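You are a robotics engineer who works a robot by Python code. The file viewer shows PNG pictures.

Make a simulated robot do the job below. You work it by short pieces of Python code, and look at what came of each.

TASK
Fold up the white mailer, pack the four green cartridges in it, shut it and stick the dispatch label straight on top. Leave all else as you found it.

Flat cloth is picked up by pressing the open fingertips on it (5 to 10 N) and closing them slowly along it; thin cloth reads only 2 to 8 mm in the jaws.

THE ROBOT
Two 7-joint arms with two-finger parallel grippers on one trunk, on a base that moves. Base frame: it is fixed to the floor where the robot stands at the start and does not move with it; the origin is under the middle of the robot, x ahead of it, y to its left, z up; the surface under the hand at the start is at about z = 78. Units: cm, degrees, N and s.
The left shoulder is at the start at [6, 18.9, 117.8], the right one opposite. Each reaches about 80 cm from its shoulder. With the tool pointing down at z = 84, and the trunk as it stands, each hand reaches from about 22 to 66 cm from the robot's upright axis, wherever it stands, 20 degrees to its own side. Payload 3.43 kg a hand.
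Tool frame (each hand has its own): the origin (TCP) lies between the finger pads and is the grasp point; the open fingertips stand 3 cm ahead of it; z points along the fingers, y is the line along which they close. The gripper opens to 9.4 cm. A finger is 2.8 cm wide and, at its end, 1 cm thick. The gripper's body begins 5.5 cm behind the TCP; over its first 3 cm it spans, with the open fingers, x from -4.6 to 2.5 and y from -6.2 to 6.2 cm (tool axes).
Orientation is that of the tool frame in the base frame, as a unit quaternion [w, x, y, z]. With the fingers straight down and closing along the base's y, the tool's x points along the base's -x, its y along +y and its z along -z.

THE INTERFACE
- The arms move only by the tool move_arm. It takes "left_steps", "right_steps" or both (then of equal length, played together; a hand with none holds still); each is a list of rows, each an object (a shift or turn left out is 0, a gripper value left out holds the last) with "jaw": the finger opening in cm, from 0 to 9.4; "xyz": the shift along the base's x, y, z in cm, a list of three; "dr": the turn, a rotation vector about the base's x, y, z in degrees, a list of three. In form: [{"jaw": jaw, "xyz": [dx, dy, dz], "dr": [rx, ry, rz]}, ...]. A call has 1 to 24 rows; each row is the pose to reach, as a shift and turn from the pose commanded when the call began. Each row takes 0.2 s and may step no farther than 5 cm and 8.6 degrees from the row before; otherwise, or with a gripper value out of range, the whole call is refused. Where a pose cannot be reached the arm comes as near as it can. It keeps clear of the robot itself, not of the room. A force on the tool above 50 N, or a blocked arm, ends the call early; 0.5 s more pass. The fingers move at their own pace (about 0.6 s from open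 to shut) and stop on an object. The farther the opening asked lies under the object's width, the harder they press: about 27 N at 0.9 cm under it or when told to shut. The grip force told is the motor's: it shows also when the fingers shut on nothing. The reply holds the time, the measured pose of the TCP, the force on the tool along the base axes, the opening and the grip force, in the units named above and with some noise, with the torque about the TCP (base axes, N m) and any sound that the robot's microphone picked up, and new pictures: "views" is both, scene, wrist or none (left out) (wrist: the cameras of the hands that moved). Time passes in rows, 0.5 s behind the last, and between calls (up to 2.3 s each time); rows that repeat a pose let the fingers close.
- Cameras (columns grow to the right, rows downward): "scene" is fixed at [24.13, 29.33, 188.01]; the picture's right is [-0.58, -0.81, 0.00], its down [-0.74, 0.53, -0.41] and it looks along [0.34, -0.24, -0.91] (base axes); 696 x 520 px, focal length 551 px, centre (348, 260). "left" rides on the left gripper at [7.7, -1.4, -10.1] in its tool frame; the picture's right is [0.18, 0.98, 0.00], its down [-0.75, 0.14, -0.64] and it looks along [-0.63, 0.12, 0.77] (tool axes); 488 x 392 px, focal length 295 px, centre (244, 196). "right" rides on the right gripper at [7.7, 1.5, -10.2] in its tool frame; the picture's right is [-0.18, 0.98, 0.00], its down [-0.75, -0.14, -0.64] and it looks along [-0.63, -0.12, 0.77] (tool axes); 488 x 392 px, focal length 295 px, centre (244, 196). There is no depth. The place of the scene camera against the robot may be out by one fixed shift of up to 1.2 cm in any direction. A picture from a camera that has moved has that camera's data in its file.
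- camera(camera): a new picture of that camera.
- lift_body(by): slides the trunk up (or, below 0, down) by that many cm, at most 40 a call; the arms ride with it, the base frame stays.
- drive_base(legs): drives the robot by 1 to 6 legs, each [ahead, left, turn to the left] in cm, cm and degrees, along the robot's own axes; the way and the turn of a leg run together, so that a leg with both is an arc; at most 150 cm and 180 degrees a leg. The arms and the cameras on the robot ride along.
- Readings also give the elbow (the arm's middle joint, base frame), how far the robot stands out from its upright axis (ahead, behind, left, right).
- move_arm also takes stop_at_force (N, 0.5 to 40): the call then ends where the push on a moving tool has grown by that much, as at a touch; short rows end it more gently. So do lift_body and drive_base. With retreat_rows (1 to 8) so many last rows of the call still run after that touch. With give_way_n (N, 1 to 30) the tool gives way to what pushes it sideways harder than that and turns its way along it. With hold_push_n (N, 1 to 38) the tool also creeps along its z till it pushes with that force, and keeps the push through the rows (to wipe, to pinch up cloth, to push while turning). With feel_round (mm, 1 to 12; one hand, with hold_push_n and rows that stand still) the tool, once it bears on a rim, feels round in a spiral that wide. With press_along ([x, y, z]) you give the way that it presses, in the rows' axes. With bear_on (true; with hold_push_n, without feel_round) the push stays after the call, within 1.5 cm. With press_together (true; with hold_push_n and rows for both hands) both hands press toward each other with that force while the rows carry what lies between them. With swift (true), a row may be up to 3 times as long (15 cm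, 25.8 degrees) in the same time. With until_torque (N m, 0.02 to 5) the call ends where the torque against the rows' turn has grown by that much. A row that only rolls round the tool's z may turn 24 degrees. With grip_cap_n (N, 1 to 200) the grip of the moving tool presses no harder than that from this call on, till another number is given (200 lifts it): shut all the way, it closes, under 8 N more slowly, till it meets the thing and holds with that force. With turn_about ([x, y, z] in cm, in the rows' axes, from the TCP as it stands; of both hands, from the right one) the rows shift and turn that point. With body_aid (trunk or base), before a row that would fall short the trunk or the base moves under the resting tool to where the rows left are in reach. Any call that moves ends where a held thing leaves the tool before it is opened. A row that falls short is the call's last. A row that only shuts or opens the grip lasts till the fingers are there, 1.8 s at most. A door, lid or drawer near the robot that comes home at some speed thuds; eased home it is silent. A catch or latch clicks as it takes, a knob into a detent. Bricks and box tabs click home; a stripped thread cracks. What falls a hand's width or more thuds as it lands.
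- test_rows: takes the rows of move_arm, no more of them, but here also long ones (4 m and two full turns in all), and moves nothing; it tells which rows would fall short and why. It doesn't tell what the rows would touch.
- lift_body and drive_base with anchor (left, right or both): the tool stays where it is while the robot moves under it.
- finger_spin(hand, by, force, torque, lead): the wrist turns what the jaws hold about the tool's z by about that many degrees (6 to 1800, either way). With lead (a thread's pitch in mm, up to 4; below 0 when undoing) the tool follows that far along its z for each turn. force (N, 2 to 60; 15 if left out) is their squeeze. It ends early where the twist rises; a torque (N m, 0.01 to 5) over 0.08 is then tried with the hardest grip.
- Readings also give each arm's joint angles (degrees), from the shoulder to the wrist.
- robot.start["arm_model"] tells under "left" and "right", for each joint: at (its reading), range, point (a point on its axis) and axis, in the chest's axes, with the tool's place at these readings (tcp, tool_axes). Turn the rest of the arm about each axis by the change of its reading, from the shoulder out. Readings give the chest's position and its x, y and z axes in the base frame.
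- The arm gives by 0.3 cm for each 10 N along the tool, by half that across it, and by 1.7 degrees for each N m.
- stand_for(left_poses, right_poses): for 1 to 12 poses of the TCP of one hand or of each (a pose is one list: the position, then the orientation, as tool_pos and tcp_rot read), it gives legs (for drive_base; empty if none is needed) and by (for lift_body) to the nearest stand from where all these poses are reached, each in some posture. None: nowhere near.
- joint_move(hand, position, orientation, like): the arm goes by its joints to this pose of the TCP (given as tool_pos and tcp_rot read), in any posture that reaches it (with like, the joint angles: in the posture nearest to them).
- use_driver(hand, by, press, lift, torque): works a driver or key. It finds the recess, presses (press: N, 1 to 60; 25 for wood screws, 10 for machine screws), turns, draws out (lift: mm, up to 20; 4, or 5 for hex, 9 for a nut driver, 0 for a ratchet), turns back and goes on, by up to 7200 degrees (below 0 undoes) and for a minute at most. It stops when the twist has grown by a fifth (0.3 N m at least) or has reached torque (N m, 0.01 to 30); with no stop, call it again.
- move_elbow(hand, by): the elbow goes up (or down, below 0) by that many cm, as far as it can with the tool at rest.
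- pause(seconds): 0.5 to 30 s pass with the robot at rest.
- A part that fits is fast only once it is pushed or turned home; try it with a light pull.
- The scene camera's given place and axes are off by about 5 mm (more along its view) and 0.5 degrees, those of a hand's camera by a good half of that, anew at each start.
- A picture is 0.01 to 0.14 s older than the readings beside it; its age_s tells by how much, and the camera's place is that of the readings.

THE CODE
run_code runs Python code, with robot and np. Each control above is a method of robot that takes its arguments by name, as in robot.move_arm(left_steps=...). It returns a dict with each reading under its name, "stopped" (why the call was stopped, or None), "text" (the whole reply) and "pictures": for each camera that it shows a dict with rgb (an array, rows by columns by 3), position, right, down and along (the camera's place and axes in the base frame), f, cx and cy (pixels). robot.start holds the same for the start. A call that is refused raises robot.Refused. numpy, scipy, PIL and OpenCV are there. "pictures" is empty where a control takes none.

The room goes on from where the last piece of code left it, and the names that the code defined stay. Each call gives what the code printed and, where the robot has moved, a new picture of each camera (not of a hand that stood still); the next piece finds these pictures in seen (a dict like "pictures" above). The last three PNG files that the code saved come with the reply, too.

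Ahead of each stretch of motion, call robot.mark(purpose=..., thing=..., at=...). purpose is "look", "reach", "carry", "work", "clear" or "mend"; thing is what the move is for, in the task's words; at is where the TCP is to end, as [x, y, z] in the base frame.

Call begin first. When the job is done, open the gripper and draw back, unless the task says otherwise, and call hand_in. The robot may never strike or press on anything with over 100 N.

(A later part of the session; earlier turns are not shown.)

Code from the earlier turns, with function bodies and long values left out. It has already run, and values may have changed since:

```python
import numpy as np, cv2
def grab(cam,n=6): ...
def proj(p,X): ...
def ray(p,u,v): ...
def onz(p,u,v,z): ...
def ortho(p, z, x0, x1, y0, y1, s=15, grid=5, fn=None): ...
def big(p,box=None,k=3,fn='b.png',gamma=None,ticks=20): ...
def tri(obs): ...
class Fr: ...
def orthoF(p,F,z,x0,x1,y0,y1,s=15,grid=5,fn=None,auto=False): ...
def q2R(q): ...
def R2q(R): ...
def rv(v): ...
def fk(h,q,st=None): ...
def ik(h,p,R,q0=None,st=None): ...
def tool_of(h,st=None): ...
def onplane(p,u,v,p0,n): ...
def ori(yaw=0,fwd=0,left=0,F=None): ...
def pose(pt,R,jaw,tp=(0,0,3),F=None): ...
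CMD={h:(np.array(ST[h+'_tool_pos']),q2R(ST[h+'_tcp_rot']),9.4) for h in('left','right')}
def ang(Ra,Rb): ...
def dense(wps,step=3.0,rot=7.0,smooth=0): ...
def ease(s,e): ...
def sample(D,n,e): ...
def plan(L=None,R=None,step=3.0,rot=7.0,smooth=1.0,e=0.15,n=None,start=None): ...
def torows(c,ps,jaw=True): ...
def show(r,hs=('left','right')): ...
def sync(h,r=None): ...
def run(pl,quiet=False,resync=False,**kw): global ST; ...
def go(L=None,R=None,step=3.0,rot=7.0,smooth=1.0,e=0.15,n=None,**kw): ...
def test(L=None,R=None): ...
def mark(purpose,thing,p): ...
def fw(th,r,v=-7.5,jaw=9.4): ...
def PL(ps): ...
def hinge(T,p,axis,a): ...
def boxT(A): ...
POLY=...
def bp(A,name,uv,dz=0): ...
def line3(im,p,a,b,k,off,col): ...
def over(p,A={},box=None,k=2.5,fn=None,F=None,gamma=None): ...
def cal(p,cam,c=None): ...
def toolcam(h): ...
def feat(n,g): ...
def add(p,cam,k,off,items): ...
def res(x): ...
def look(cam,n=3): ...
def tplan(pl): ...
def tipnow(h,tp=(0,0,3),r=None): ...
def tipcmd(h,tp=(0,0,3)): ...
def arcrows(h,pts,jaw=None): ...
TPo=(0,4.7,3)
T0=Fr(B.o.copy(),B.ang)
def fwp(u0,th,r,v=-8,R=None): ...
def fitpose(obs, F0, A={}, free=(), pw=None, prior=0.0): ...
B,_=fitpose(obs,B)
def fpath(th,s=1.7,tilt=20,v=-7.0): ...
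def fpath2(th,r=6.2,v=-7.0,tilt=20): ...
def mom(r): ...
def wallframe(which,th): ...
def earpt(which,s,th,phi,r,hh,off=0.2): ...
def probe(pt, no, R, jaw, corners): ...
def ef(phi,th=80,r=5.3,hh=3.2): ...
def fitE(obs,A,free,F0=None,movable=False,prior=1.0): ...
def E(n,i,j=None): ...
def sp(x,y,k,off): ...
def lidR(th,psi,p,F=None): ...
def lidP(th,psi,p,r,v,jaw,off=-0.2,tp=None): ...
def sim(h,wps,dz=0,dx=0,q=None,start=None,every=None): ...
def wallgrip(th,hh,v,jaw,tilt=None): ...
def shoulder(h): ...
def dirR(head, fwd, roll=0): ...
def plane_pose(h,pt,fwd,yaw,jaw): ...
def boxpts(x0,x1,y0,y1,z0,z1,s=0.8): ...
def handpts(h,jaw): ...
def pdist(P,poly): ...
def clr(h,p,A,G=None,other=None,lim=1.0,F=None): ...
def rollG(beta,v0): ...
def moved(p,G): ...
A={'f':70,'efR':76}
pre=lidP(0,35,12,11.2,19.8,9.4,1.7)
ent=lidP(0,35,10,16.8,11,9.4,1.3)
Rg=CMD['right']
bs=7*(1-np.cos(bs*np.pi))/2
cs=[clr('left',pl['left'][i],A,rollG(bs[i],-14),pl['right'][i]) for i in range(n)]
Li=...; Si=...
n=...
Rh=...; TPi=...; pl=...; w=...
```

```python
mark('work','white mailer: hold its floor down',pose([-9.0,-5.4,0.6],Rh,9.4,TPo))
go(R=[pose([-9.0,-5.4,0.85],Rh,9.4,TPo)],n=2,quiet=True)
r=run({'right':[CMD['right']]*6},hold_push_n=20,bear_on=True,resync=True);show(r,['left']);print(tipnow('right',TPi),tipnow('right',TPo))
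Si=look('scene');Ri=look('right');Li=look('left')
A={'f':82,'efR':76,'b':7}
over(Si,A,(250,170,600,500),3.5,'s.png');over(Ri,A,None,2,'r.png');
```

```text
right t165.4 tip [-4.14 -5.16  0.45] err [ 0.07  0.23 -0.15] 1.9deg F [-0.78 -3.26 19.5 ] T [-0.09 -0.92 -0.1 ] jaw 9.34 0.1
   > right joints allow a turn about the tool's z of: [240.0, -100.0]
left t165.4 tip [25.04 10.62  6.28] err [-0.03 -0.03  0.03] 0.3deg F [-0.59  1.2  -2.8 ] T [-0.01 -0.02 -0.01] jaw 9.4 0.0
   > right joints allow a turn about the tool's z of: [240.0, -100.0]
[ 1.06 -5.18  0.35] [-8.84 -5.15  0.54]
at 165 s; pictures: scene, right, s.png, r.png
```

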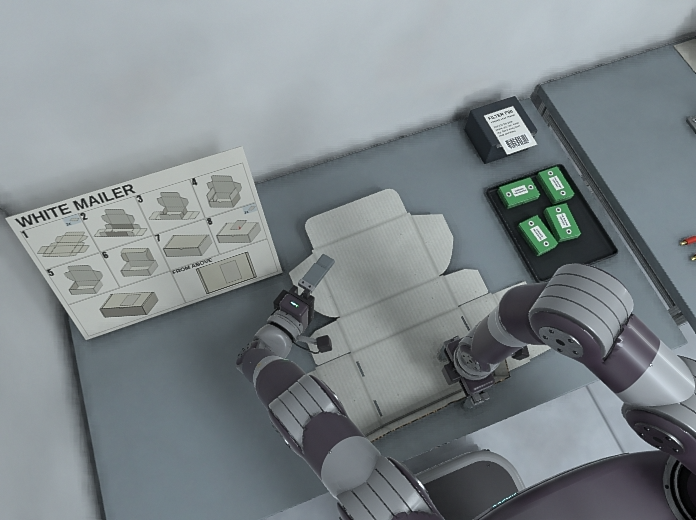

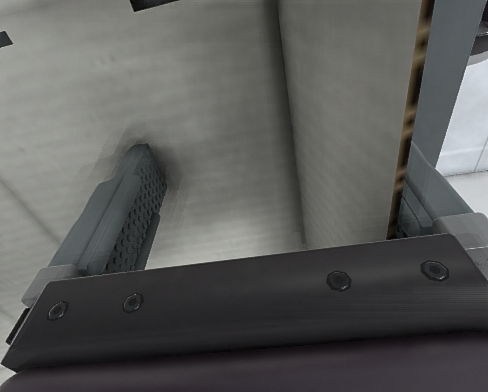

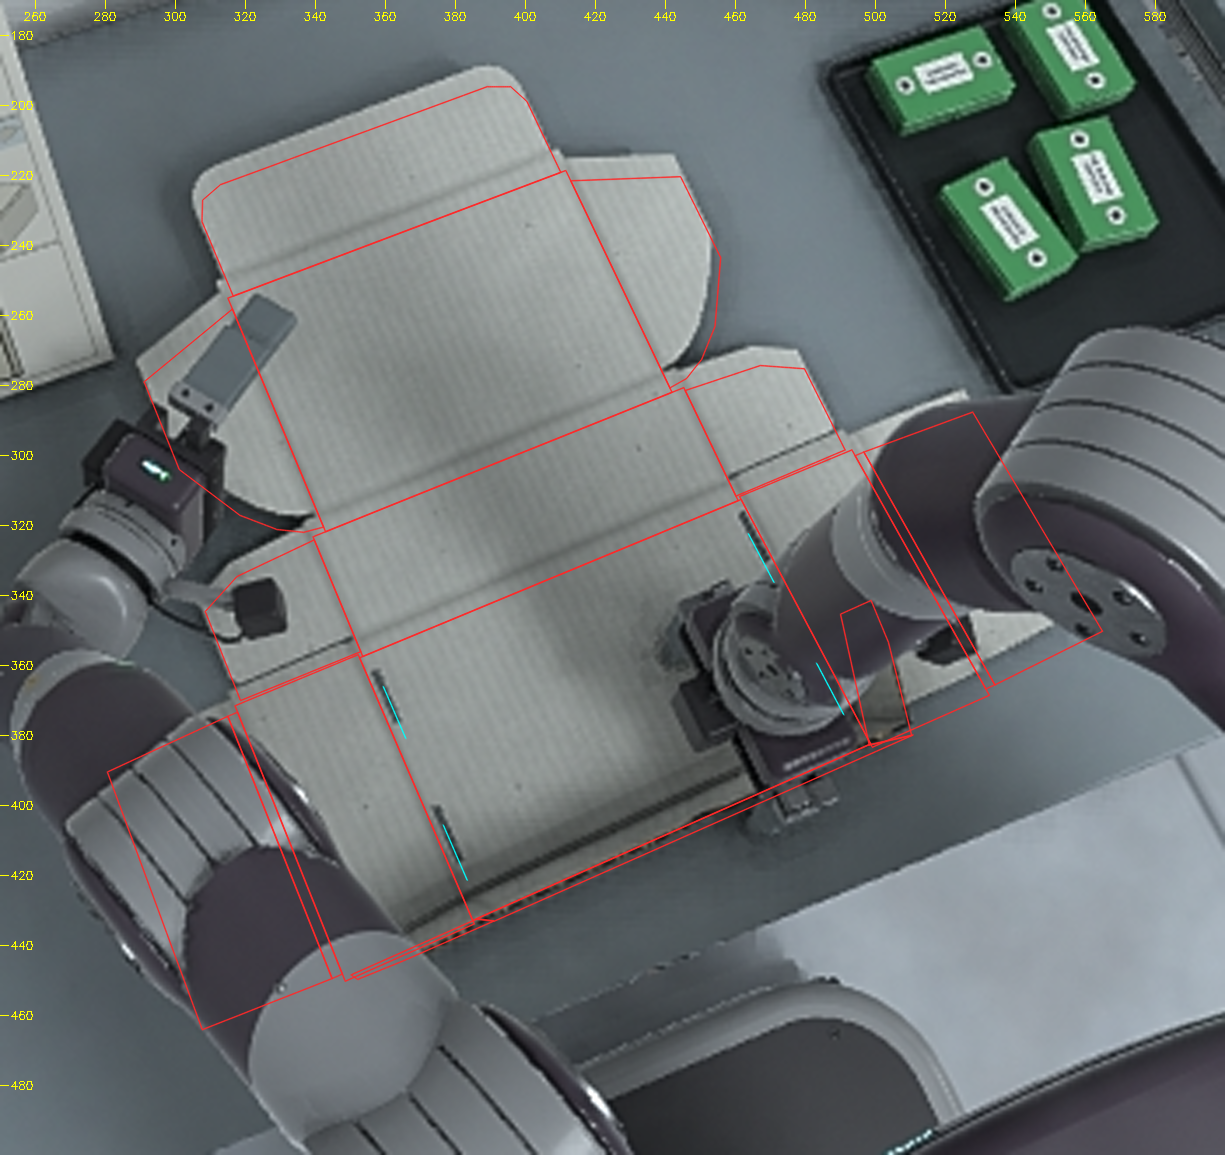

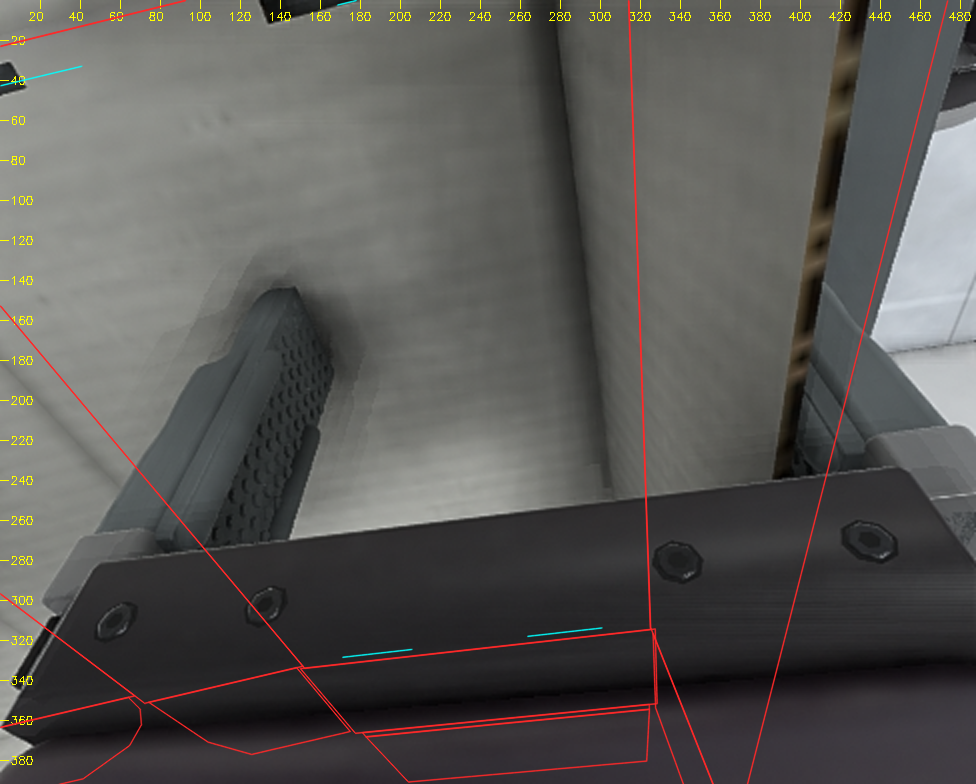

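```python
o=(250,170);k=3.5
obs=[(Si,'base',(5.78,11.9),sp(376,671,k,o)),(Si,'base',(2.56,11.9),sp(395,719,k,o)),(Si,'base',(-2.56,11.9),sp(437,806,k,o)),(Si,'base',(-5.78,11.9),sp(459,861,k,o)),(Si,'base',(5.78,-11.9),sp(743,513,k,o)),
(Si,'base',(8.15,-12.2),sp(729,478,k,o)),(Si,'wR',POLY['wR'][5],sp(675,154,k,o)),(Si,'wL',POLY['wL'][5],sp(137,360,k,o)),(Si,'ebR',POLY['ebR'][2],sp(797,350,k,o)),
(Ri,'base',E('base',3),(279/2*2/1*1,0)),]
obs=obs[:-1]+[(Ri,'base',E('base',3),(558/2,10/2)),(Ri,'base',E('base',3),(606/2,440/2)),(Ri,'f',E('f',1),(826/2,200/2)),(Ri,'f',E('f',1),(790/2,430/2))]
B,A=fitE(obs,A,['b','f','wL'],movable=True,prior=0.01)
print(T0.l(B.o),B.ang-T0.ang,tipnow('left',(0,4.7,3)),tipnow('right',TPi))
sync('left')
seq=[lidP(14,33,7,15.6,10.8,9.4,-0.45),lidP(25,27,5,15.6,10.6,9.4,-0.45),lidP(45,15,0,15.6,10.4,9.4,-0.45),lidP(70,0,0,15.6,10.3,9.4,-0.45),lidP(90,-10,0,15.6,10.3,9.4,-0.45),lidP(108,-12,0,15.6,10.3,9.4,-0.45)]
for p,th in zip(seq,(14,25,45,70,90,108)): print(th,clr('left',p,{**A,'b':th,'wL':0},other=CMD['right'],lim=1.5))
sim('left',seq);pl=plan(seq,None,step=2.2,rot=6);tplan(pl)
```

```text
shift [ 1.17 -0.17  0.51] {'b': 10.2, 'f': 76.9, 'wL': 6.2} res [ 0.  -0.3  1.1  0.6 -0.2 -0.2  0.4 -0.4 -0.4  0.2 -0.5 -0.2 -0.4 -0.2
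 -0.3 -0.1 -0.4 -0.6 -0.6  0.4  0.5 -0.6]
[-1.56 -0.23  0.  ] 2.2844818315025783 [23.57 11.11  1.63] [-0.16 -5.01  0.35]
14 {'f+/table': 1.2, 'f+/lid': 0.3, 'f+/wL': 0.0, 'body/table': 1.4, 'body/ebL': 0.5}
25 {'f+/lid': 0.3, 'f+/wL': 0.1, 'body/wL': 1.3}
45 {'f+/lid': 0.4, 'f+/wL': 0.2, 'body/wL': 0.9}
70 {'f+/lid': 0.4, 'f+/wL': 0.2, 'body/wL': 0.9}
90 {'f+/lid': 0.4, 'f+/wL': 0.2, 'body/wL': 0.4}
108 {'f+/lid': 0.4, 'f+/wL': 0.2, 'body/wL': 0.4}
[ 20.  99.   1.  52. -76. -83. 105.] err 0.0 J6 [ 9. 30.  8.] elb [-5. 25. 30.]
[ 21. 100.   1.  49. -80. -92.  98.] err 0.0 J6 [10. 31.  8.] elb [-6. 26. 30.]
[  23.  101.   -1.   43.  -92. -104.   83.] err 0.0 J6 [12. 33. 10.] elb [-6. 26. 30.]
[  24.   80.    9.   62. -110. -100.   47.] err 0.0 J6 [ 9. 34. 16.] elb [-5. 28. 38.]
[  27.   64.   18.   79. -117.  -88.   16.] err 0.0 J6 [ 4. 33. 20.] elb [-7. 29. 44.]
[  31.   59.   27.   87. -116.  -82.  -12.] err 0.0 J6 [-2. 33. 18.] elb [-9. 30. 45.]
25 every row is in reach
at 165 s; pictures: scene
```

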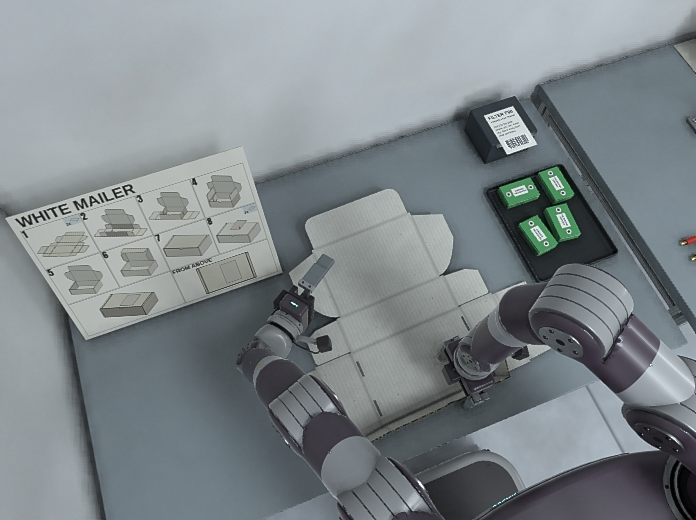

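```python
seq=[lidP(14,33,7,15.9,11.0,9.4,-0.45),lidP(25,27,5,15.8,10.8,9.4,-0.45),lidP(45,15,0,15.6,10.8,9.4,-0.45),lidP(70,2,0,15.6,10.8,9.4,-0.45),lidP(88,-5,0,15.6,10.8,9.4,-0.45),lidP(103,-5,0,15.6,10.8,9.4,-0.45)]
for p,th in zip(seq,(14,25,45,70,88,103)): print(th,clr('left',p,{**A,'b':th,'wL':0},lim=1.2),clr('right',CMD['right'],{**A,'b':th,'wL':0},lim=3))
pl=plan(seq,None,step=2.2,rot=6.5)
if tplan(pl):
    mark('work','white mailer: fold up the back wall',seq[-1]);r=run(pl);show(r,['right'])
    Si=look('scene');Ri=look('right');Li=look('left')
    over(Si,{**A,'b':98,'wL':0},(250,170,600,500),3.5,'s.png');over(Li,{**A,'b':98,'wL':0},None,2,'l.png');
```

```text
14 {'f+/lid': 0.3, 'f+/wL': 0.0, 'body/ebL': 0.8} {'f+/table': 0.5, 'f+/base': 2.2, 'f+/f': 0.0, 'f-/table': 0.3, 'f-/base': 0.2, 'body/f': 1.6}
25 {'f+/lid': 0.3, 'f+/wL': 0.1} {'f+/table': 0.5, 'f+/base': 2.2, 'f+/f': 0.0, 'f-/table': 0.3, 'f-/base': 0.2, 'body/f': 1.6}
45 {'f+/lid': 0.4, 'f+/wL': 0.2} {'f+/table': 0.5, 'f+/base': 2.2, 'f+/f': 0.0, 'f-/table': 0.3, 'f-/base': 0.2, 'body/f': 1.6}
70 {'f+/lid': 0.4, 'f+/wL': 0.2} {'f+/table': 0.5, 'f+/base': 2.2, 'f+/f': 0.0, 'f-/table': 0.3, 'f-/base': 0.2, 'body/f': 1.6}
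88 {'f+/lid': 0.4, 'f+/wL': 0.2, 'body/wL': 1.0} {'f+/table': 0.5, 'f+/base': 2.2, 'f+/f': 0.0, 'f-/table': 0.3, 'f-/base': 0.2, 'body/f': 1.6}
103 {'f+/lid': 0.4, 'f+/wL': 0.2, 'body/wL': 1.0} {'f+/table': 0.5, 'f+/base': 2.2, 'f+/f': 0.0, 'f-/table': 0.3, 'f-/base': 0.2, 'body/f': 1.6, 'wrist/lid': 2.1, 'wrist/flap': 1.4}
22 every row is in reach
left t170.1 tip [ 0.4  10.89 14.34] err [ 0.14  0.09 -0.06] 0.2deg F [0.01 2.26 0.3 ] T [ 0.04 -0.01  0.05] jaw 9.4 0.2
   > left joints allow a turn about the tool's z of: [170.0, -170.0]
right t170.1 tip [-5.37 -4.92  0.45] err [-0.01  0.03  0.  ] 0.2deg F [-3.58 -1.42 20.6 ] T [-0.08 -0.91 -0.03] jaw 9.3 0.1
   > left joints allow a turn about the tool's z of: [170.0, -170.0]
at 170 s; pictures: scene, left, s.png, l.png
```

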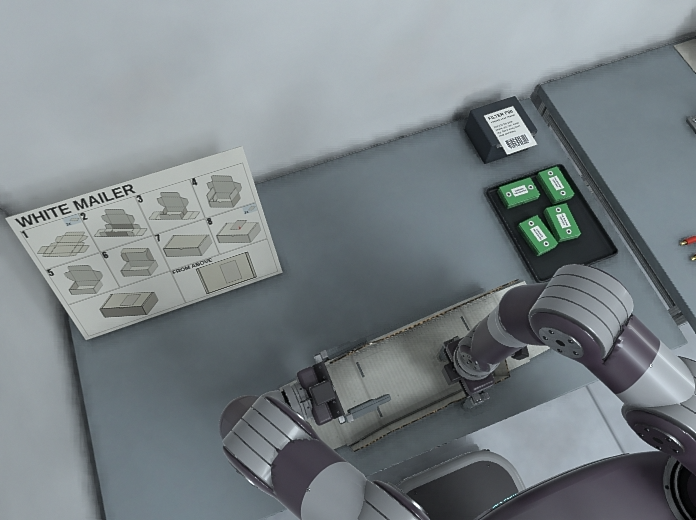

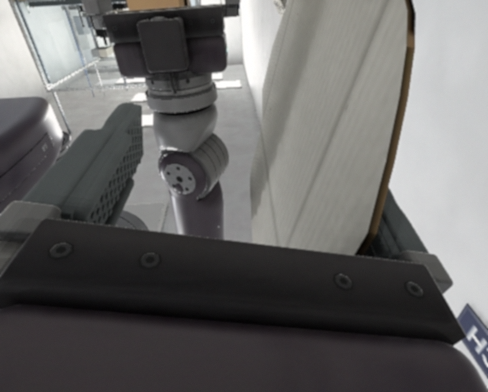

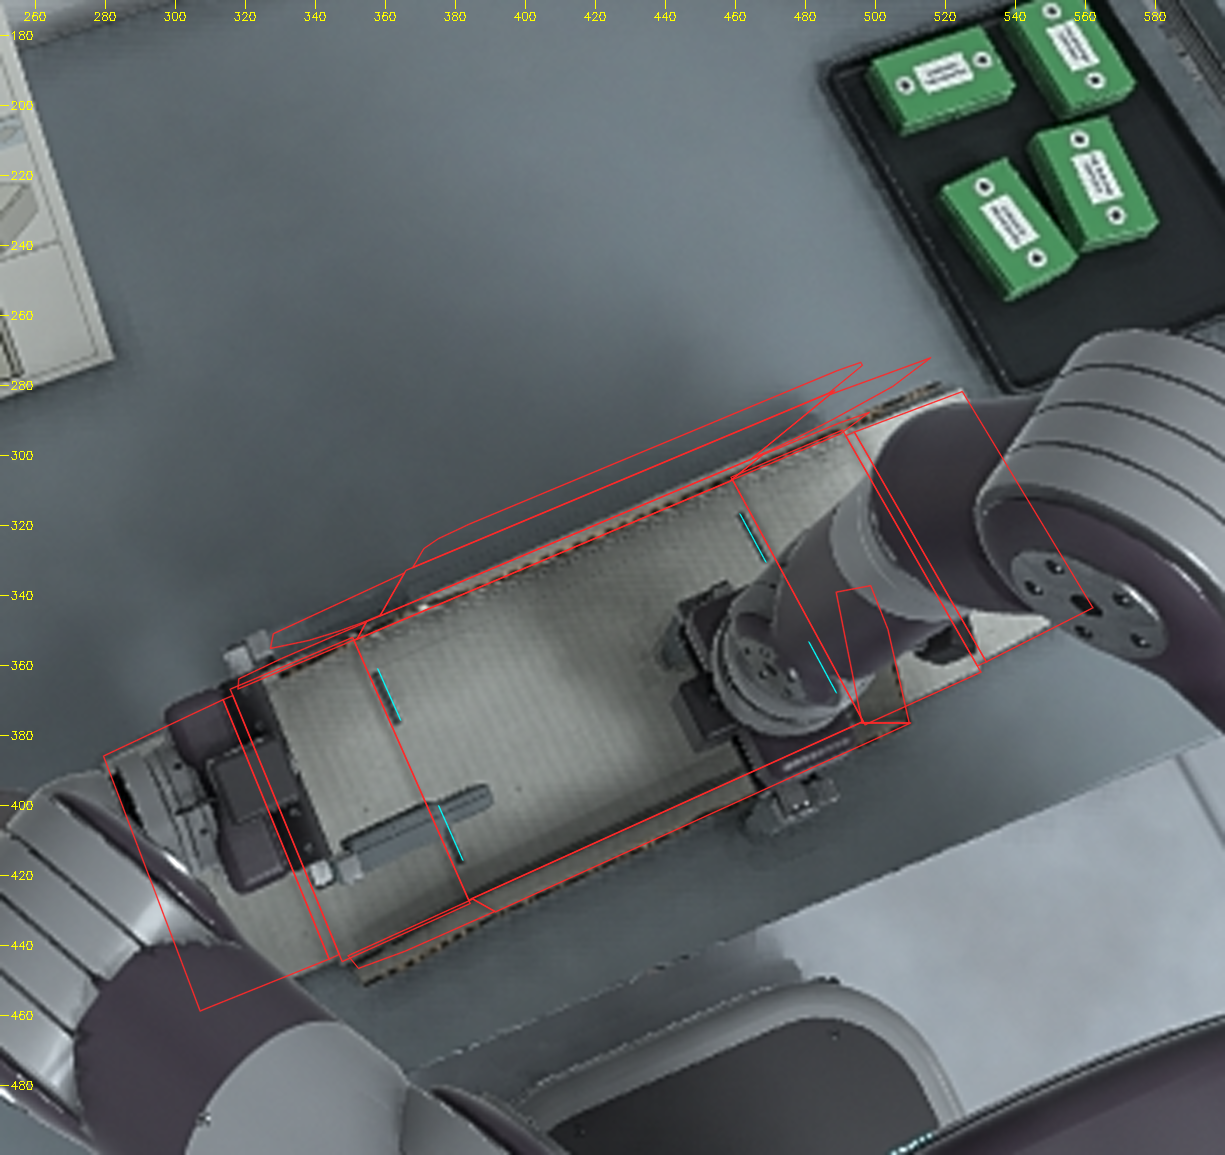

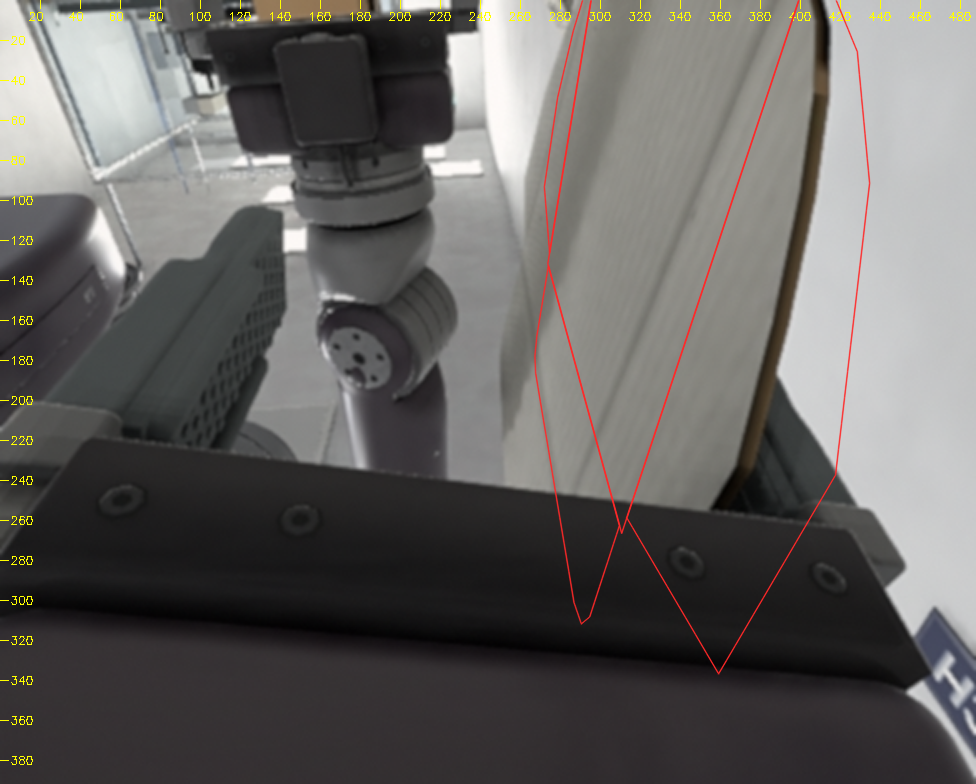

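```python
A={**A,'wL':0,'f':74,'b':80}
ths=[99,94,88,83,80]
seq=[lidP(99,-10,0,18.5,11.0,9.4,-0.45),lidP(94,-20,0,21.8,10.3,9.4,-0.45),lidP(88,-27,0,23.9,7.6,8,-0.45),lidP(83,-28,0,24.2,5.2,4.5,-0.45),lidP(80,-28,0,24.2,4.8,1.6,-0.1,tp=(0,0.3,3))]
pl=plan(seq,None,step=1.8,rot=6)
for p in pl['left']:
    z=B.dl(p[1][:,1]);th=np.degrees(np.arctan2(z[0],-z[2]));print(round(th),clr('left',p,{**A,'b':th},lim=1.2,other=CMD['right']))
sim('left',seq);tplan(pl)
```

```text
103 {'f+/lid': 0.5, 'f+/wL': 0.2, 'body/wL': 1.0}
101 {'f+/lid': 0.5, 'f+/wL': 0.3, 'body/wL': 1.1}
99 {'f+/lid': 0.5, 'f+/wL': 0.3}
97 {'f+/lid': 0.5, 'f+/wL': 0.3}
95 {'f+/lid': 0.5, 'f+/flap': 0.8, 'f+/wL': 0.3}
93 {'f+/lid': 0.5, 'f+/flap': 0.5, 'f+/wL': 0.3}
91 {'f+/lid': 0.5, 'f+/flap': 0.4, 'f+/wL': 0.5}
89 {'f+/lid': 0.4, 'f+/flap': 0.3, 'f+/wL': 1.0}
87 {'f+/lid': 0.5, 'f+/flap': 0.3}
85 {'f+/lid': 0.5, 'f+/flap': 0.2}
84 {'f+/lid': 0.5, 'f+/flap': 0.2}
82 {'f+/lid': 0.5, 'f+/flap': 0.3, 'body/flap': 1.2}
80 {'f+/lid': 0.6, 'f+/flap': 0.3, 'f-/flap': 1.2, 'body/flap': 1.0}
80 {'f+/lid': 0.6, 'f+/flap': 0.3, 'f-/lid': 1.0, 'f-/flap': 0.7, 'body/flap': 1.0}
[  30.   56.   25.   85. -118.  -87.    4.] err 0.0 J6 [ 0. 34. 22.] elb [-9. 29. 47.]
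[  27.   44.   23.   92. -119.  -79.   16.] err 0.0 J6 [ 2. 32. 30.] elb [-10.  27.  54.]
[  20.   40.   18.   91. -120.  -76.   32.] err 0.0 J6 [ 6. 29. 35.] elb [-10.  24.  56.]
[  15.   47.   14.   82. -120.  -77.   45.] err 0.0 J6 [10. 26. 35.] elb [-8. 22. 55.]
[  13.   54.   10.   73. -121.  -81.   53.] err 0.0 J6 [14. 26. 35.] elb [-7. 21. 52.]
14 every row is in reach
at 170 s; pictures: scene
```

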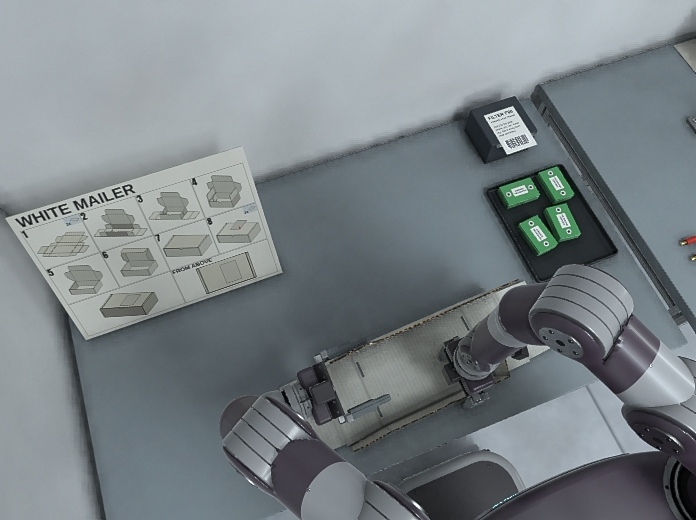

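```python
seq[-1]=lidP(80,-28,0,24.2,4.8,1.4,-0.05,tp=(0,0,3))
pl=plan(seq,None,step=1.8,rot=6);pl['left']+=[(pl['left'][-1][0],pl['left'][-1][1],0.0)]*2
mark('reach','white mailer: hold the lid up by its tuck flap',seq[-1]);r=run(pl)
r=robot.pause(seconds=0.6);ST=r;show(r);print(B.dl(r['left_mean force']))
Si=look('scene');Li=look('left')
over(Si,A,(250,170,600,500),3.5,'s.png');over(Li,A,None,2,'l.png');
```

```text
left t174.0 tip [12.39  4.78 23.99] err [ 0.21 -0.01 -0.  ] 0.6deg F [ 0.64 -0.57 -0.1 ] T [ 0.   -0.06  0.3 ] jaw 0.65 26.9
   > left joints allow a turn about the tool's z of: [230.0, -120.0]
left t174.6 tip [12.39  4.77 23.99] err [ 0.22 -0.02 -0.  ] 0.6deg F [ 0.19 -1.29  0.5 ] T [ 0.02 -0.09  0.24] jaw 0.65 27.2
right t174.6 tip [-5.35 -4.93  0.45] err [0.02 0.02 0.  ] 0.1deg F [-2.76 -0.93 19.5 ] T [-0.1  -0.92 -0.09] jaw 9.31 0.1
[ 0.   -0.55 -0.25]
at 175 s; pictures: scene, left, s.png, l.png
```

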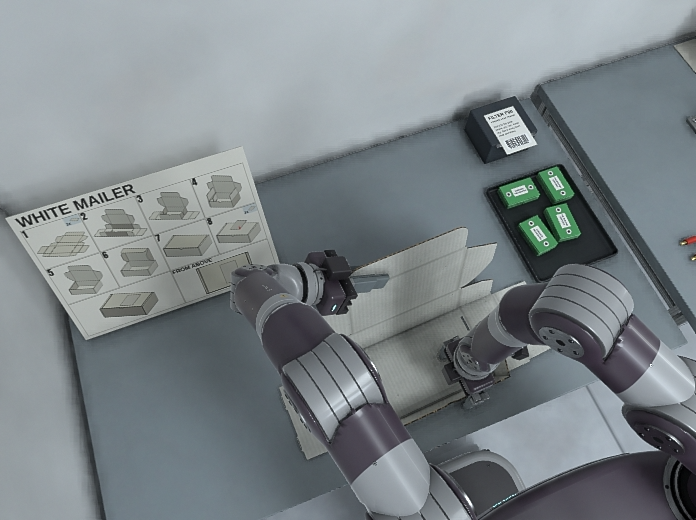

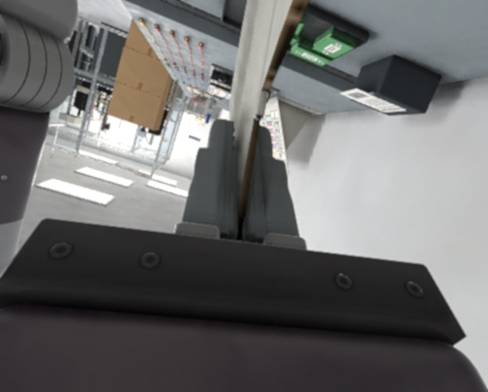

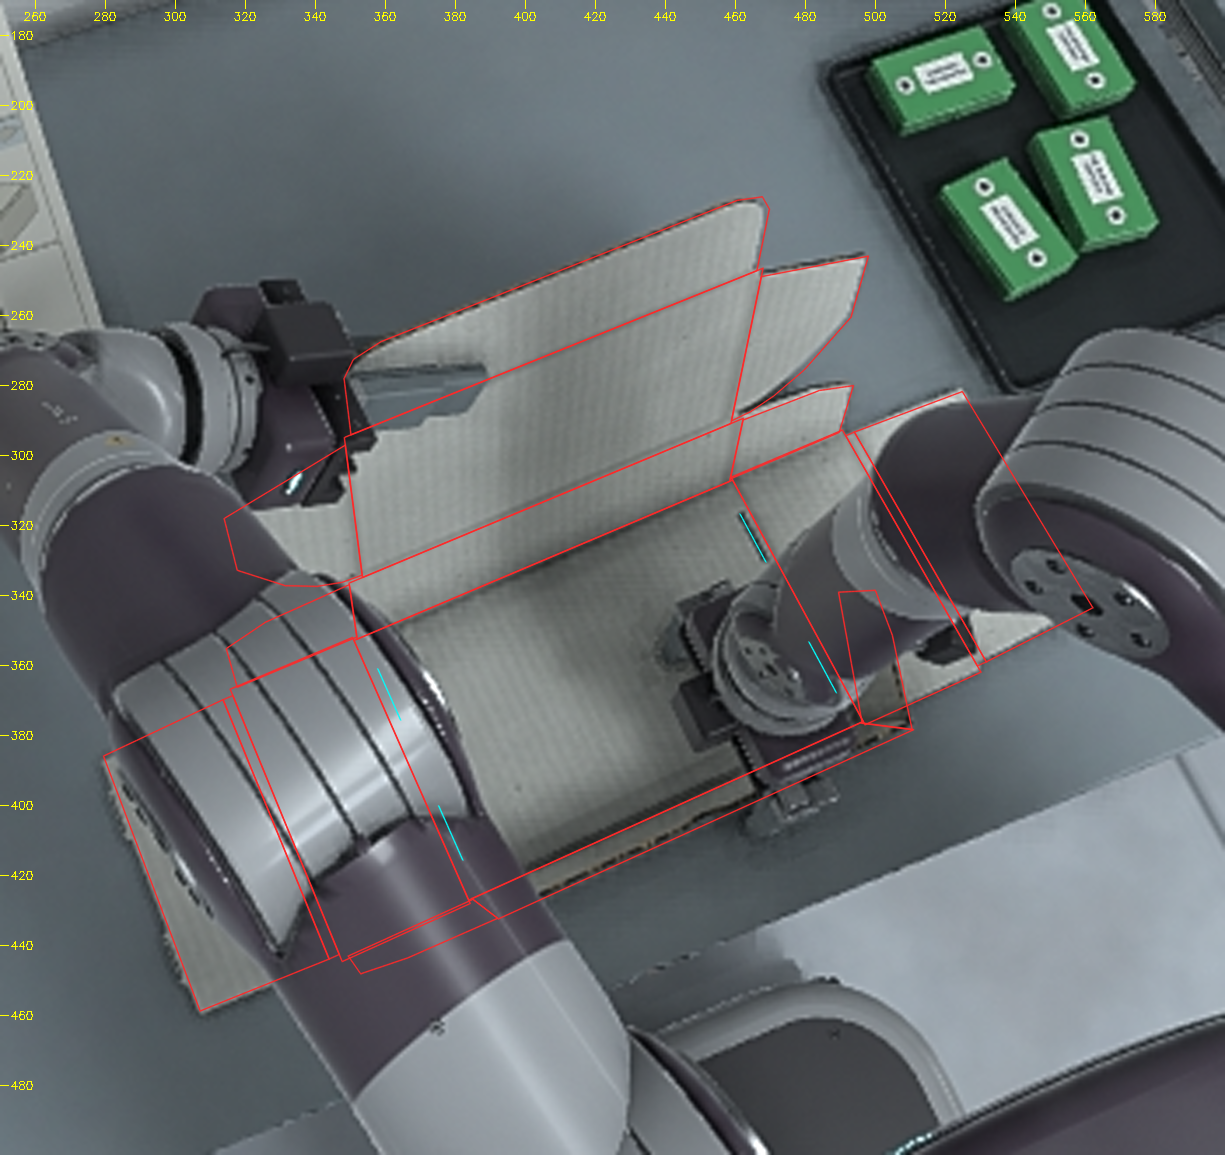

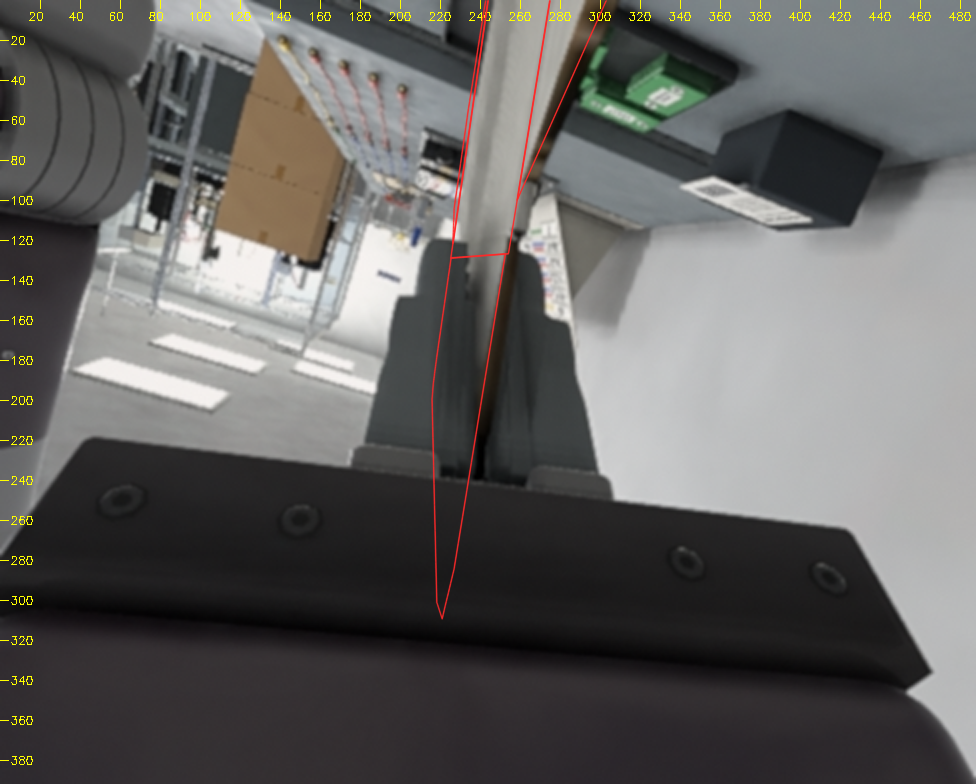

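```python
def Rp(head,tilt,roll=-90): return dirR(head,tilt,roll)
CC=[(a,b,3) for a in(-1.4,1.4) for b in(-1.1,1.1)]
def eb(phi,head,tilt=55,th=80,r=5.4,hh=3.9,s=-1):
    pt,no=earpt('b',s,th,phi,r,hh);return probe(pt,no,Rp(head,tilt,-90 if s<0 else 90),0,CC)
c=tipcmd('right')
wa=[pose([c[0]-0.3,c[1],4.5],ori(90,-2),9.4),pose([c[0]-0.5,c[1]-1,10.3],ori(86,0),8),plane_pose('right',[-3,-14,12],10,55,4),plane_pose('right',[3,-21,12],33,20,1),pose([9,-24,9],Rp(55,45,-65),0),pose([10.8,-22,5.6],Rp(90,55),0),pose([10.7,-18.0,4.2],Rp(90,55),0)]
sim('right',wa)
pl=plan(None,wa,step=3.6,rot=7.8,e=0.08,smooth=0.6);print([clr('right',p,A,other=CMD['left']) for p in pl['right']]);tplan(pl)
wb=[eb(p,h) for p,h in((6,90),(25,90),(45,88),(65,84),(85,80),(105,75),(125,70),(141,68))]
for p,phi in zip(wb,(6,25,45,65,85,105,125,141)): print(phi,B.l(p[0]+3*p[1][:,2]),clr('right',p,{**A,'ebR':phi},other=CMD['left'],lim=1.3))
```

```text
[-31.  62. -13. 123.   6.  10. -67.] err 0.0 J6 [-5. -5. 28.] elb [-11.  -8.  54.]
[-30.  52. -15. 130.   0.  13. -58.] err 0.0 J6 [-6. -6. 34.] elb [-14. -10.  59.]
[-16.  46. -13. 140.  -2.  -3. -39.] err 0.0 J6 [ -7. -15.  35.] elb [-14. -17.  62.]
[ -3.  50.  -9. 144.  -0. -38. -18.] err 0.0 J6 [-10. -21.  32.] elb [-11. -21.  59.]
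[ 22.  68. -14. 114. -91. -44.  82.] err 0.0 J6 [ -1. -38.  26.] elb [ -9. -34.  51.]
[  20.   93.  -19.   70. -128.  -73.  124.] err 0.0 J6 [ 11. -41.  19.] elb [ -6. -34.  39.]
[  16.   93.  -18.   74. -123.  -69.  122.] err 0.0 J6 [ 11. -37.  18.] elb [ -5. -32.  39.]
[{'f+/f': 0.0}, {'f+/f': 0.1}, {'f+/f': 0.1}, {}, {}, {}, {}, {}, {}, {}, {}, {}, {}, {}, {}, {}, {}, {}, {}, {}, {}, {}, {}, {'f+/ebR': 0.9}, {'f+/ebR': 0.4, 'f-/ebR': 0.6}, {'f+/ebR': 0.3, 'f-/ebR': 0.5}]
26 right hand would fall short: row 22, 23, 24 (row 22: joint 6 at its end (1 is at the shoulder); short by 0.4 cm and 2.0 degrees; another posture of the arm reaches the last pose; with body_aid the robot looks for a place from which the rows are in reach)
6 [  9.62 -18.22   3.15] {'f+/ebR': 0.1, 'f-/ebR': 0.5}
25 [  7.91 -17.81   3.45] {'f+/ebR': 0.1, 'f-/ebR': 0.7}
45 [  6.33 -16.84   3.73] {'f+/ebR': 0.1, 'f-/ebR': 0.9}
65 [  5.17 -15.44   3.92] {'f+/ebR': 0.1, 'f-/ebR': 0.9}
85 [  4.57 -13.73   4.02] {'f+/ebR': 0.1, 'f-/ebR': 1.0}
105 [  4.58 -11.97   4.  ] {'f+/ebR': 0.1, 'f-/ebR': 0.9}
125 [ 2.58 -9.38  3.88] {'f+/ebR': 0.1, 'f-/efR': 1.2, 'f-/ebR': 0.8}
141 [ 3.54 -8.19  3.71] {'f+/ebR': 0.1, 'f-/ebR': 0.7, 'body/efR': 0.9}
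at 175 s; pictures: scene
```

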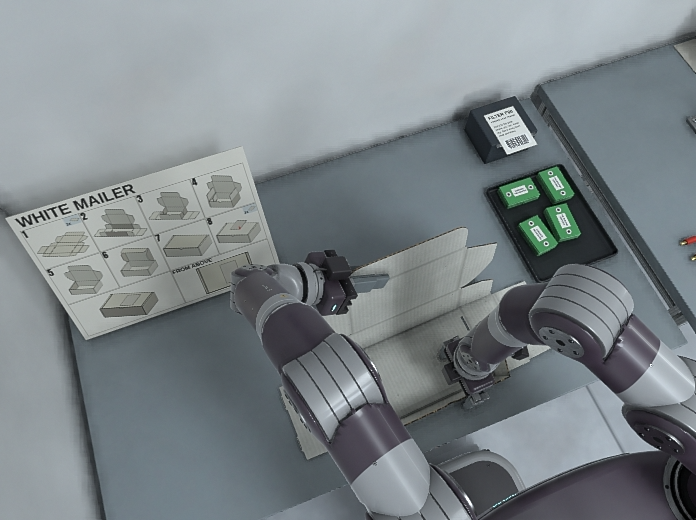

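```python
TL=45
wa=[pose([c[0]-0.3,c[1],4.5],ori(90,-2),9.4),pose([c[0]-0.5,c[1]-1,10.3],ori(86,0),8),pose([-2,-15,11.5],ori(55,0,8),4),pose([6,-22,10],ori(20,0,28),0.5),pose([11.2,-22,6.2],Rp(90,TL),0),pose([11.2,-18.2,3.7],Rp(90,TL),0)]
phs=(6,25,45,65,85,105,125,141)
wb=[eb(p,h,TL,hh=4.2) for p,h in zip(phs,(90,90,88,85,82,80,80,80))]
pl=plan(None,wa,step=3.6,rot=7.8,e=0.08,smooth=0.6);print([clr('right',p,A,other=CMD['left']) for p in pl['right']]);tplan(pl)
for p,phi in zip(wb,phs): print(phi,B.l(p[0]+3*p[1][:,2]),clr('right',p,{**A,'ebR':phi},other=CMD['left'],lim=1.3))
wc=[pose([3.5,-16,5],Rp(80,TL),0),pose([2,-30,6],Rp(72,TL),0),pose([2,-29.5,1.5],Rp(70,TL),0),pose([2,-27,1.5],Rp(70,TL),0),pose([1,-22,9],Rp(60,TL),0),pose([-1,-13.5,13],Rp(45,TL),0)]
test(R=wa+wb+wc);
```

```text
[{'f+/f': 0.1}, {'f+/f': 0.3}, {'f+/f': 0.7}, {}, {}, {}, {}, {}, {}, {}, {}, {}, {}, {}, {}, {}, {}, {'f+/ebR': 0.9}, {'f+/ebR': 0.8}]
19 right hand would fall short: row 16, 17, 18, 19 (row 16: joint 6 at its end (1 is at the shoulder); short by 1.4 cm and 5.0 degrees; another posture of the arm reaches the last pose; with body_aid the robot looks for a place from which the rows are in reach)
6 [  9.67 -18.37   3.57] {'f+/ebR': 0.1, 'f-/ebR': 0.4}
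25 [  7.96 -17.96   3.87] {'f+/ebR': 0.1, 'f-/ebR': 0.8}
45 [  6.38 -16.99   4.15] {'f+/ebR': 0.1, 'f-/ebR': 1.0, 'body/wR': 0.8}
65 [  5.22 -15.56   4.34] {'f+/ebR': 0.1, 'f-/ebR': 1.1, 'body/wR': 0.8}
85 [  4.63 -13.83   4.44] {'f+/ebR': 0.1, 'f-/ebR': 1.1}
105 [  1.93 -11.52   4.42] {'f+/ebR': 0.1, 'f-/ebR': 1.1}
125 [ 2.65 -9.79  4.3 ] {'f+/ebR': 0.1, 'f-/ebR': 1.0}
141 [ 3.62 -8.65  4.13] {'f+/ebR': 0.1, 'f-/ebR': 0.8}
right hand would fall short: row 5, 6, 7, 8 (row 5: joint 6 at its end (1 is at the shoulder); short by 3.2 cm and 13.0 degrees; another posture of the arm reaches the last pose; with body_aid the robot looks for a place from which the rows are in reach)
at 175 s; pictures: scene
```

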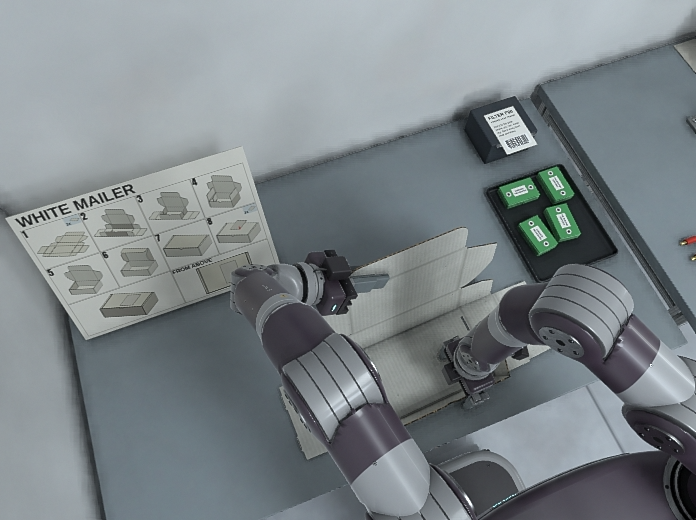

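```python
TL=55
def mk(f1,f2,u2):
    return [pose([c[0]-0.3,c[1],4.5],ori(90,-2),9.4),pose([c[0]-0.5,c[1]-1,10.3],ori(86,0),8),plane_pose('right',[-3,-13,12],f1,55,4),plane_pose('right',[u2,-19,12],f2,25,1),pose([9,-24,9],Rp(50,50,-60),0),pose([11.2,-22,5.8],Rp(90,TL),0),pose([11.2,-18.2,3.7],Rp(90,TL),0)]
wb=[eb(p,h,TL,hh=4.4) for p,h in zip(phs,(90,90,88,85,82,80,80,80))]
for f1,f2,u2 in((10,33,3),(15,42,4),(20,45,5),(5,40,3)):
    wa=mk(f1,f2,u2);print(f1,f2,u2);test(R=wa+wb[:4])
    pl=plan(None,wa,step=4,rot=8.0,e=0.04,smooth=0.6);tplan(pl)
```

```text
10 33 3
right hand would fall short: row 6, 7, 8, 9, 10, 11 (row 6: joint 6 at its end (1 is at the shoulder); short by 3.0 cm and 21.0 degrees; another posture of the arm reaches the last pose; with body_aid the robot looks for a place from which the rows are in reach)
25 right hand would fall short: row 22, 23, 24 (row 22: joint 6 at its end (1 is at the shoulder); short by 1.3 cm and 8.0 degrees; another posture of the arm reaches the last pose; with body_aid the robot looks for a place from which the rows are in reach)
15 42 4
right hand would fall short: row 4, 6, 7, 8, 9, 10, 11 (row 4: joint 2 at its end (1 is at the shoulder); short by 4.7 cm and 23.0 degrees; another posture of the arm reaches the last pose; with body_aid the robot looks for a place from which the rows are in reach)
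26 right hand would fall short: row 11, 12, 13, 22, 23, 24 (row 11: joint 2 at its end (1 is at the shoulder); short by 1.3 cm and 6.0 degrees; another posture of the arm reaches the last pose; with body_aid the robot looks for a place from which the rows are in reach)
20 45 5
right hand would fall short: row 4, 5, 6, 7, 8, 9, 10, 11 (row 4: joint 2 at its end (1 is at the shoulder); short by 7.1 cm and 30.0 degrees; another posture of the arm reaches the last pose; with body_aid the robot looks for a place from which the rows are in reach)
26 right hand would fall short: row 10, 11, 12, 13, 23, 24 (row 10: joint 2, 7 at its end (1 is at the shoulder); short by 0.8 cm and 4.0 degrees; another posture of the arm reaches the last pose; with body_aid the robot looks for a place from which the rows are in reach)
5 40 3
right hand would fall short: row 4, 6, 7, 8, 9, 10, 11 (row 4: joint 2 at its end (1 is at the shoulder); short by 2.5 cm and 16.0 degrees; another posture of the arm reaches the last pose; with body_aid the robot looks for a place from which the rows are in reach)
26 right hand would fall short: row 12, 13, 23, 24 (row 12: joint 2 at its end (1 is at the shoulder); short by 1.1 cm and 7.0 degrees; another posture of the arm reaches the last pose; with body_aid the robot looks for a place from which the rows are in reach)
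at 175 s; pictures: scene
```

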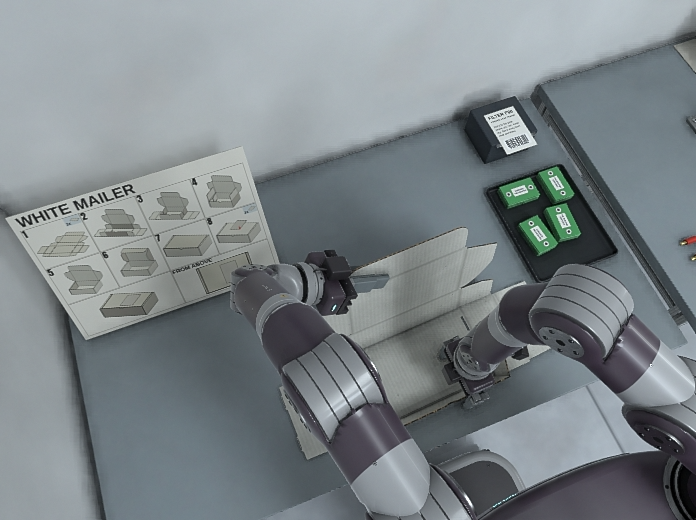

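```python
def mk2(a,b,dh=0):
    def pp(pt,f,yaw,j):
        s=shoulder('right');head=np.degrees(np.arctan2(pt[1]-s[1],pt[0]-s[0]))+dh
        return pose(pt,dirR(head,f,yaw-head),j)
    return [pose([c[0]-0.3,c[1],4.5],ori(90,-2),9.4),pose([c[0]-0.3,c[1]-1,10.3],ori(86,0),8),pp(*a,50,4),pp(*b,20,1),pose([13,-25,9],Rp(50,50,-60),0),pose([11.2,-22,5.8],Rp(90,TL),0),pose([11.2,-18.2,3.7],Rp(90,TL),0)]
for a,b in((([1,-20,11],3),([11,-24,11],33)),(([3,-22,10],5),([14,-24,10],38))):
  for dh in(0,-3,3):
    wa=mk2(a,b,dh);print(a,b,dh,end=' ');test(R=wa+wb[:4])
pre=pose([11.2,-23,6.5],Rp(90,TL),0)
q1,e=ik('right',pre[0],pre[1],[20,75,10,65,-120,-70,120]);print(q1,e)
up=pose([c[0]-0.3,c[1]-1,10.5],ori(88,0),8);q0,_=ik('right',up[0],up[1])
for s in np.linspace(0,1,11):
    t,Rt,_=fk('right',q0+(q1-q0)*s);print(B.l(t+3*Rt[:,2]),clr('right',(t,Rt,6),A,other=CMD['left'],lim=2))
```

```text
([1, -20, 11], 3) ([11, -24, 11], 33) 0 right hand would fall short: row 6, 7, 8, 9, 10, 11 (row 6: joint 6 at its end (1 is at the shoulder); short by 2.6 cm and 23.0 degrees; another posture of the arm reaches the last pose; with body_aid the robot looks for a place from which the rows are in reach)
([1, -20, 11], 3) ([11, -24, 11], 33) -3 right hand would fall short: row 6, 7, 8, 9, 10, 11 (row 6: joint 6 at its end (1 is at the shoulder); short by 2.6 cm and 23.0 degrees; another posture of the arm reaches the last pose; with body_aid the robot looks for a place from which the rows are in reach)
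([1, -20, 11], 3) ([11, -24, 11], 33) 3 right hand would fall short: row 6, 7, 8, 9, 10, 11 (row 6: joint 6 at its end (1 is at the shoulder); short by 2.6 cm and 23.0 degrees; another posture of the arm reaches the last pose; with body_aid the robot looks for a place from which the rows are in reach)
([3, -22, 10], 5) ([14, -24, 10], 38) 0 right hand would fall short: row 6, 7, 8, 9, 10, 11 (row 6: joint 6 at its end (1 is at the shoulder); short by 2.6 cm and 23.0 degrees; another posture of the arm reaches the last pose; with body_aid the robot looks for a place from which the rows are in reach)
([3, -22, 10], 5) ([14, -24, 10], 38) -3 every row is in reach
([3, -22, 10], 5) ([14, -24, 10], 38) 3 right hand would fall short: row 6, 7, 8, 9, 10, 11 (row 6: joint 6 at its end (1 is at the shoulder); short by 2.6 cm and 23.0 degrees; another posture of the arm reaches the last pose; with body_aid the robot looks for a place from which the rows are in reach)
[  21.31   81.39    4.82   55.47 -128.89  -75.61  126.1 ] 0.0011240292021780854
[-5.66 -5.95 10.5 ] {}
[ 2.43 -6.33  9.67] {}
[ 9.58 -6.69  9.61] {'f-/lid': 0.0, 'f-/wR': 0.4, 'body/lid': 0.0, 'body/flap': 0.0, 'body/wR': 0.0}
[15.41 -7.12 10.08] {'f+/lid': 0.0, 'body/lid': 0.0, 'body/flap': 0.0, 'body/wR': 0.0, 'wrist/lid': 1.3, 'wrist/flap': 0.0, 'wrist/wR': 1.0}
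[19.64 -7.75 10.75] {'f+/lid': 0.4, 'body/lid': 0.0, 'body/flap': 0.0, 'body/wR': 0.0, 'cam/wR': 0.1, 'wrist/lid': 0.5, 'wrist/flap': 0.2, 'wrist/wR': 0.3}
[22.14 -8.69 11.27] {'body/lid': 0.0, 'body/flap': 0.1, 'body/wR': 0.0, 'cam/wR': 0.1, 'wrist/lid': 0.5, 'wrist/flap': 1.1, 'wrist/wR': 0.0}
[ 22.88 -10.12  11.37] {'body/lid': 1.6, 'body/wR': 0.0, 'cam/wR': 0.1, 'wrist/wR': 0.0}
[ 21.97 -12.17  10.89] {'body/wR': 0.0, 'cam/wR': 1.0, 'wrist/wR': 1.6}
[ 19.58 -14.96   9.81] {'body/wR': 0.9}
[ 15.91 -18.58   8.26] {}
[ 11.2 -23.    6.5] {}
at 175 s; pictures: scene
```

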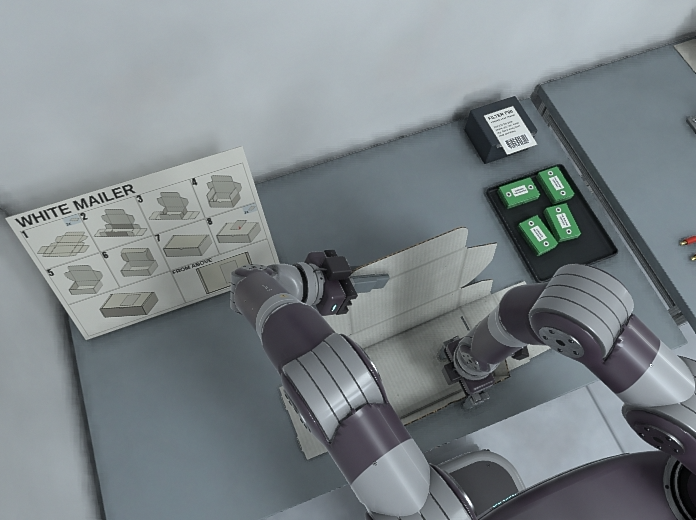

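```python
wa=mk2(([3,-22,10],5),([14,-24,10],38),-3)
pl=plan(None,wa[:4],step=4,rot=7.8,e=0.08,smooth=0.6);n=len(pl['right'])
print([clr('right',p,A,other=CMD['left']) for p in pl['right']])
p2=plan(None,wa[4:6],step=4,rot=8,e=0,start={'right':pl['right'][-1]})
tplan({'right':pl['right']+[wa[4],wa[5],wa[6]]})
o_,h_,n_=wallframe('b',80);Lc=CMD['left']
pl['left']=[(Lc[0]-B.d(h_)*0.14,Lc[1],Lc[2])]*n
if tplan(pl):
    mark('reach','white mailer: back right ear',wa[3]);r=run(pl);print(r['right_joint angles'],r['chest position'])
    sync('right')
    tplan(plan(None,wa[4:],step=3,rot=7.5,e=0.1,smooth=0.6))
```

```text
[{'f+/f': 0.0}, {'f+/f': 0.2}, {}, {}, {}, {}, {}, {}, {}, {}, {}, {}, {'body/wR': 0.5}, {'body/wR': 0.0}]
17 every row is in reach
14 every row is in reach
right t179.4 tip [ 14.02 -24.05   9.32] err [ 0.04 -0.13 -0.65] 1.6deg F [-0.01 -0.41  0.7 ] T [-0.01 -0.01  0.01] jaw 0.93 0.0
left t179.4 tip [12.18  4.8  23.84] err [ 0.05  0.01 -0.01] 0.4deg F [-0.27 -0.16 -0.4 ] T [0.02 0.07 0.04] jaw 0.65 27.3
   > left joints allow a turn about the tool's z of: [230.0, -120.0]
   > right joints allow a turn about the tool's z of: [240.0, -170.0]
[0.1, 4.8, 94.7, 43.4, 69.5, -0.6, -92.4] [-5.64, 6.64, 115.76]
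15 right hand would fall short: row 11, 12, 13, 14, 15 (row 11: joint 6 at its end (1 is at the shoulder); short by 0.8 cm and 6.0 degrees; another posture of the arm reaches the last pose; with body_aid the robot looks for a place from which the rows are in reach)
at 179 s; pictures: scene, right
```

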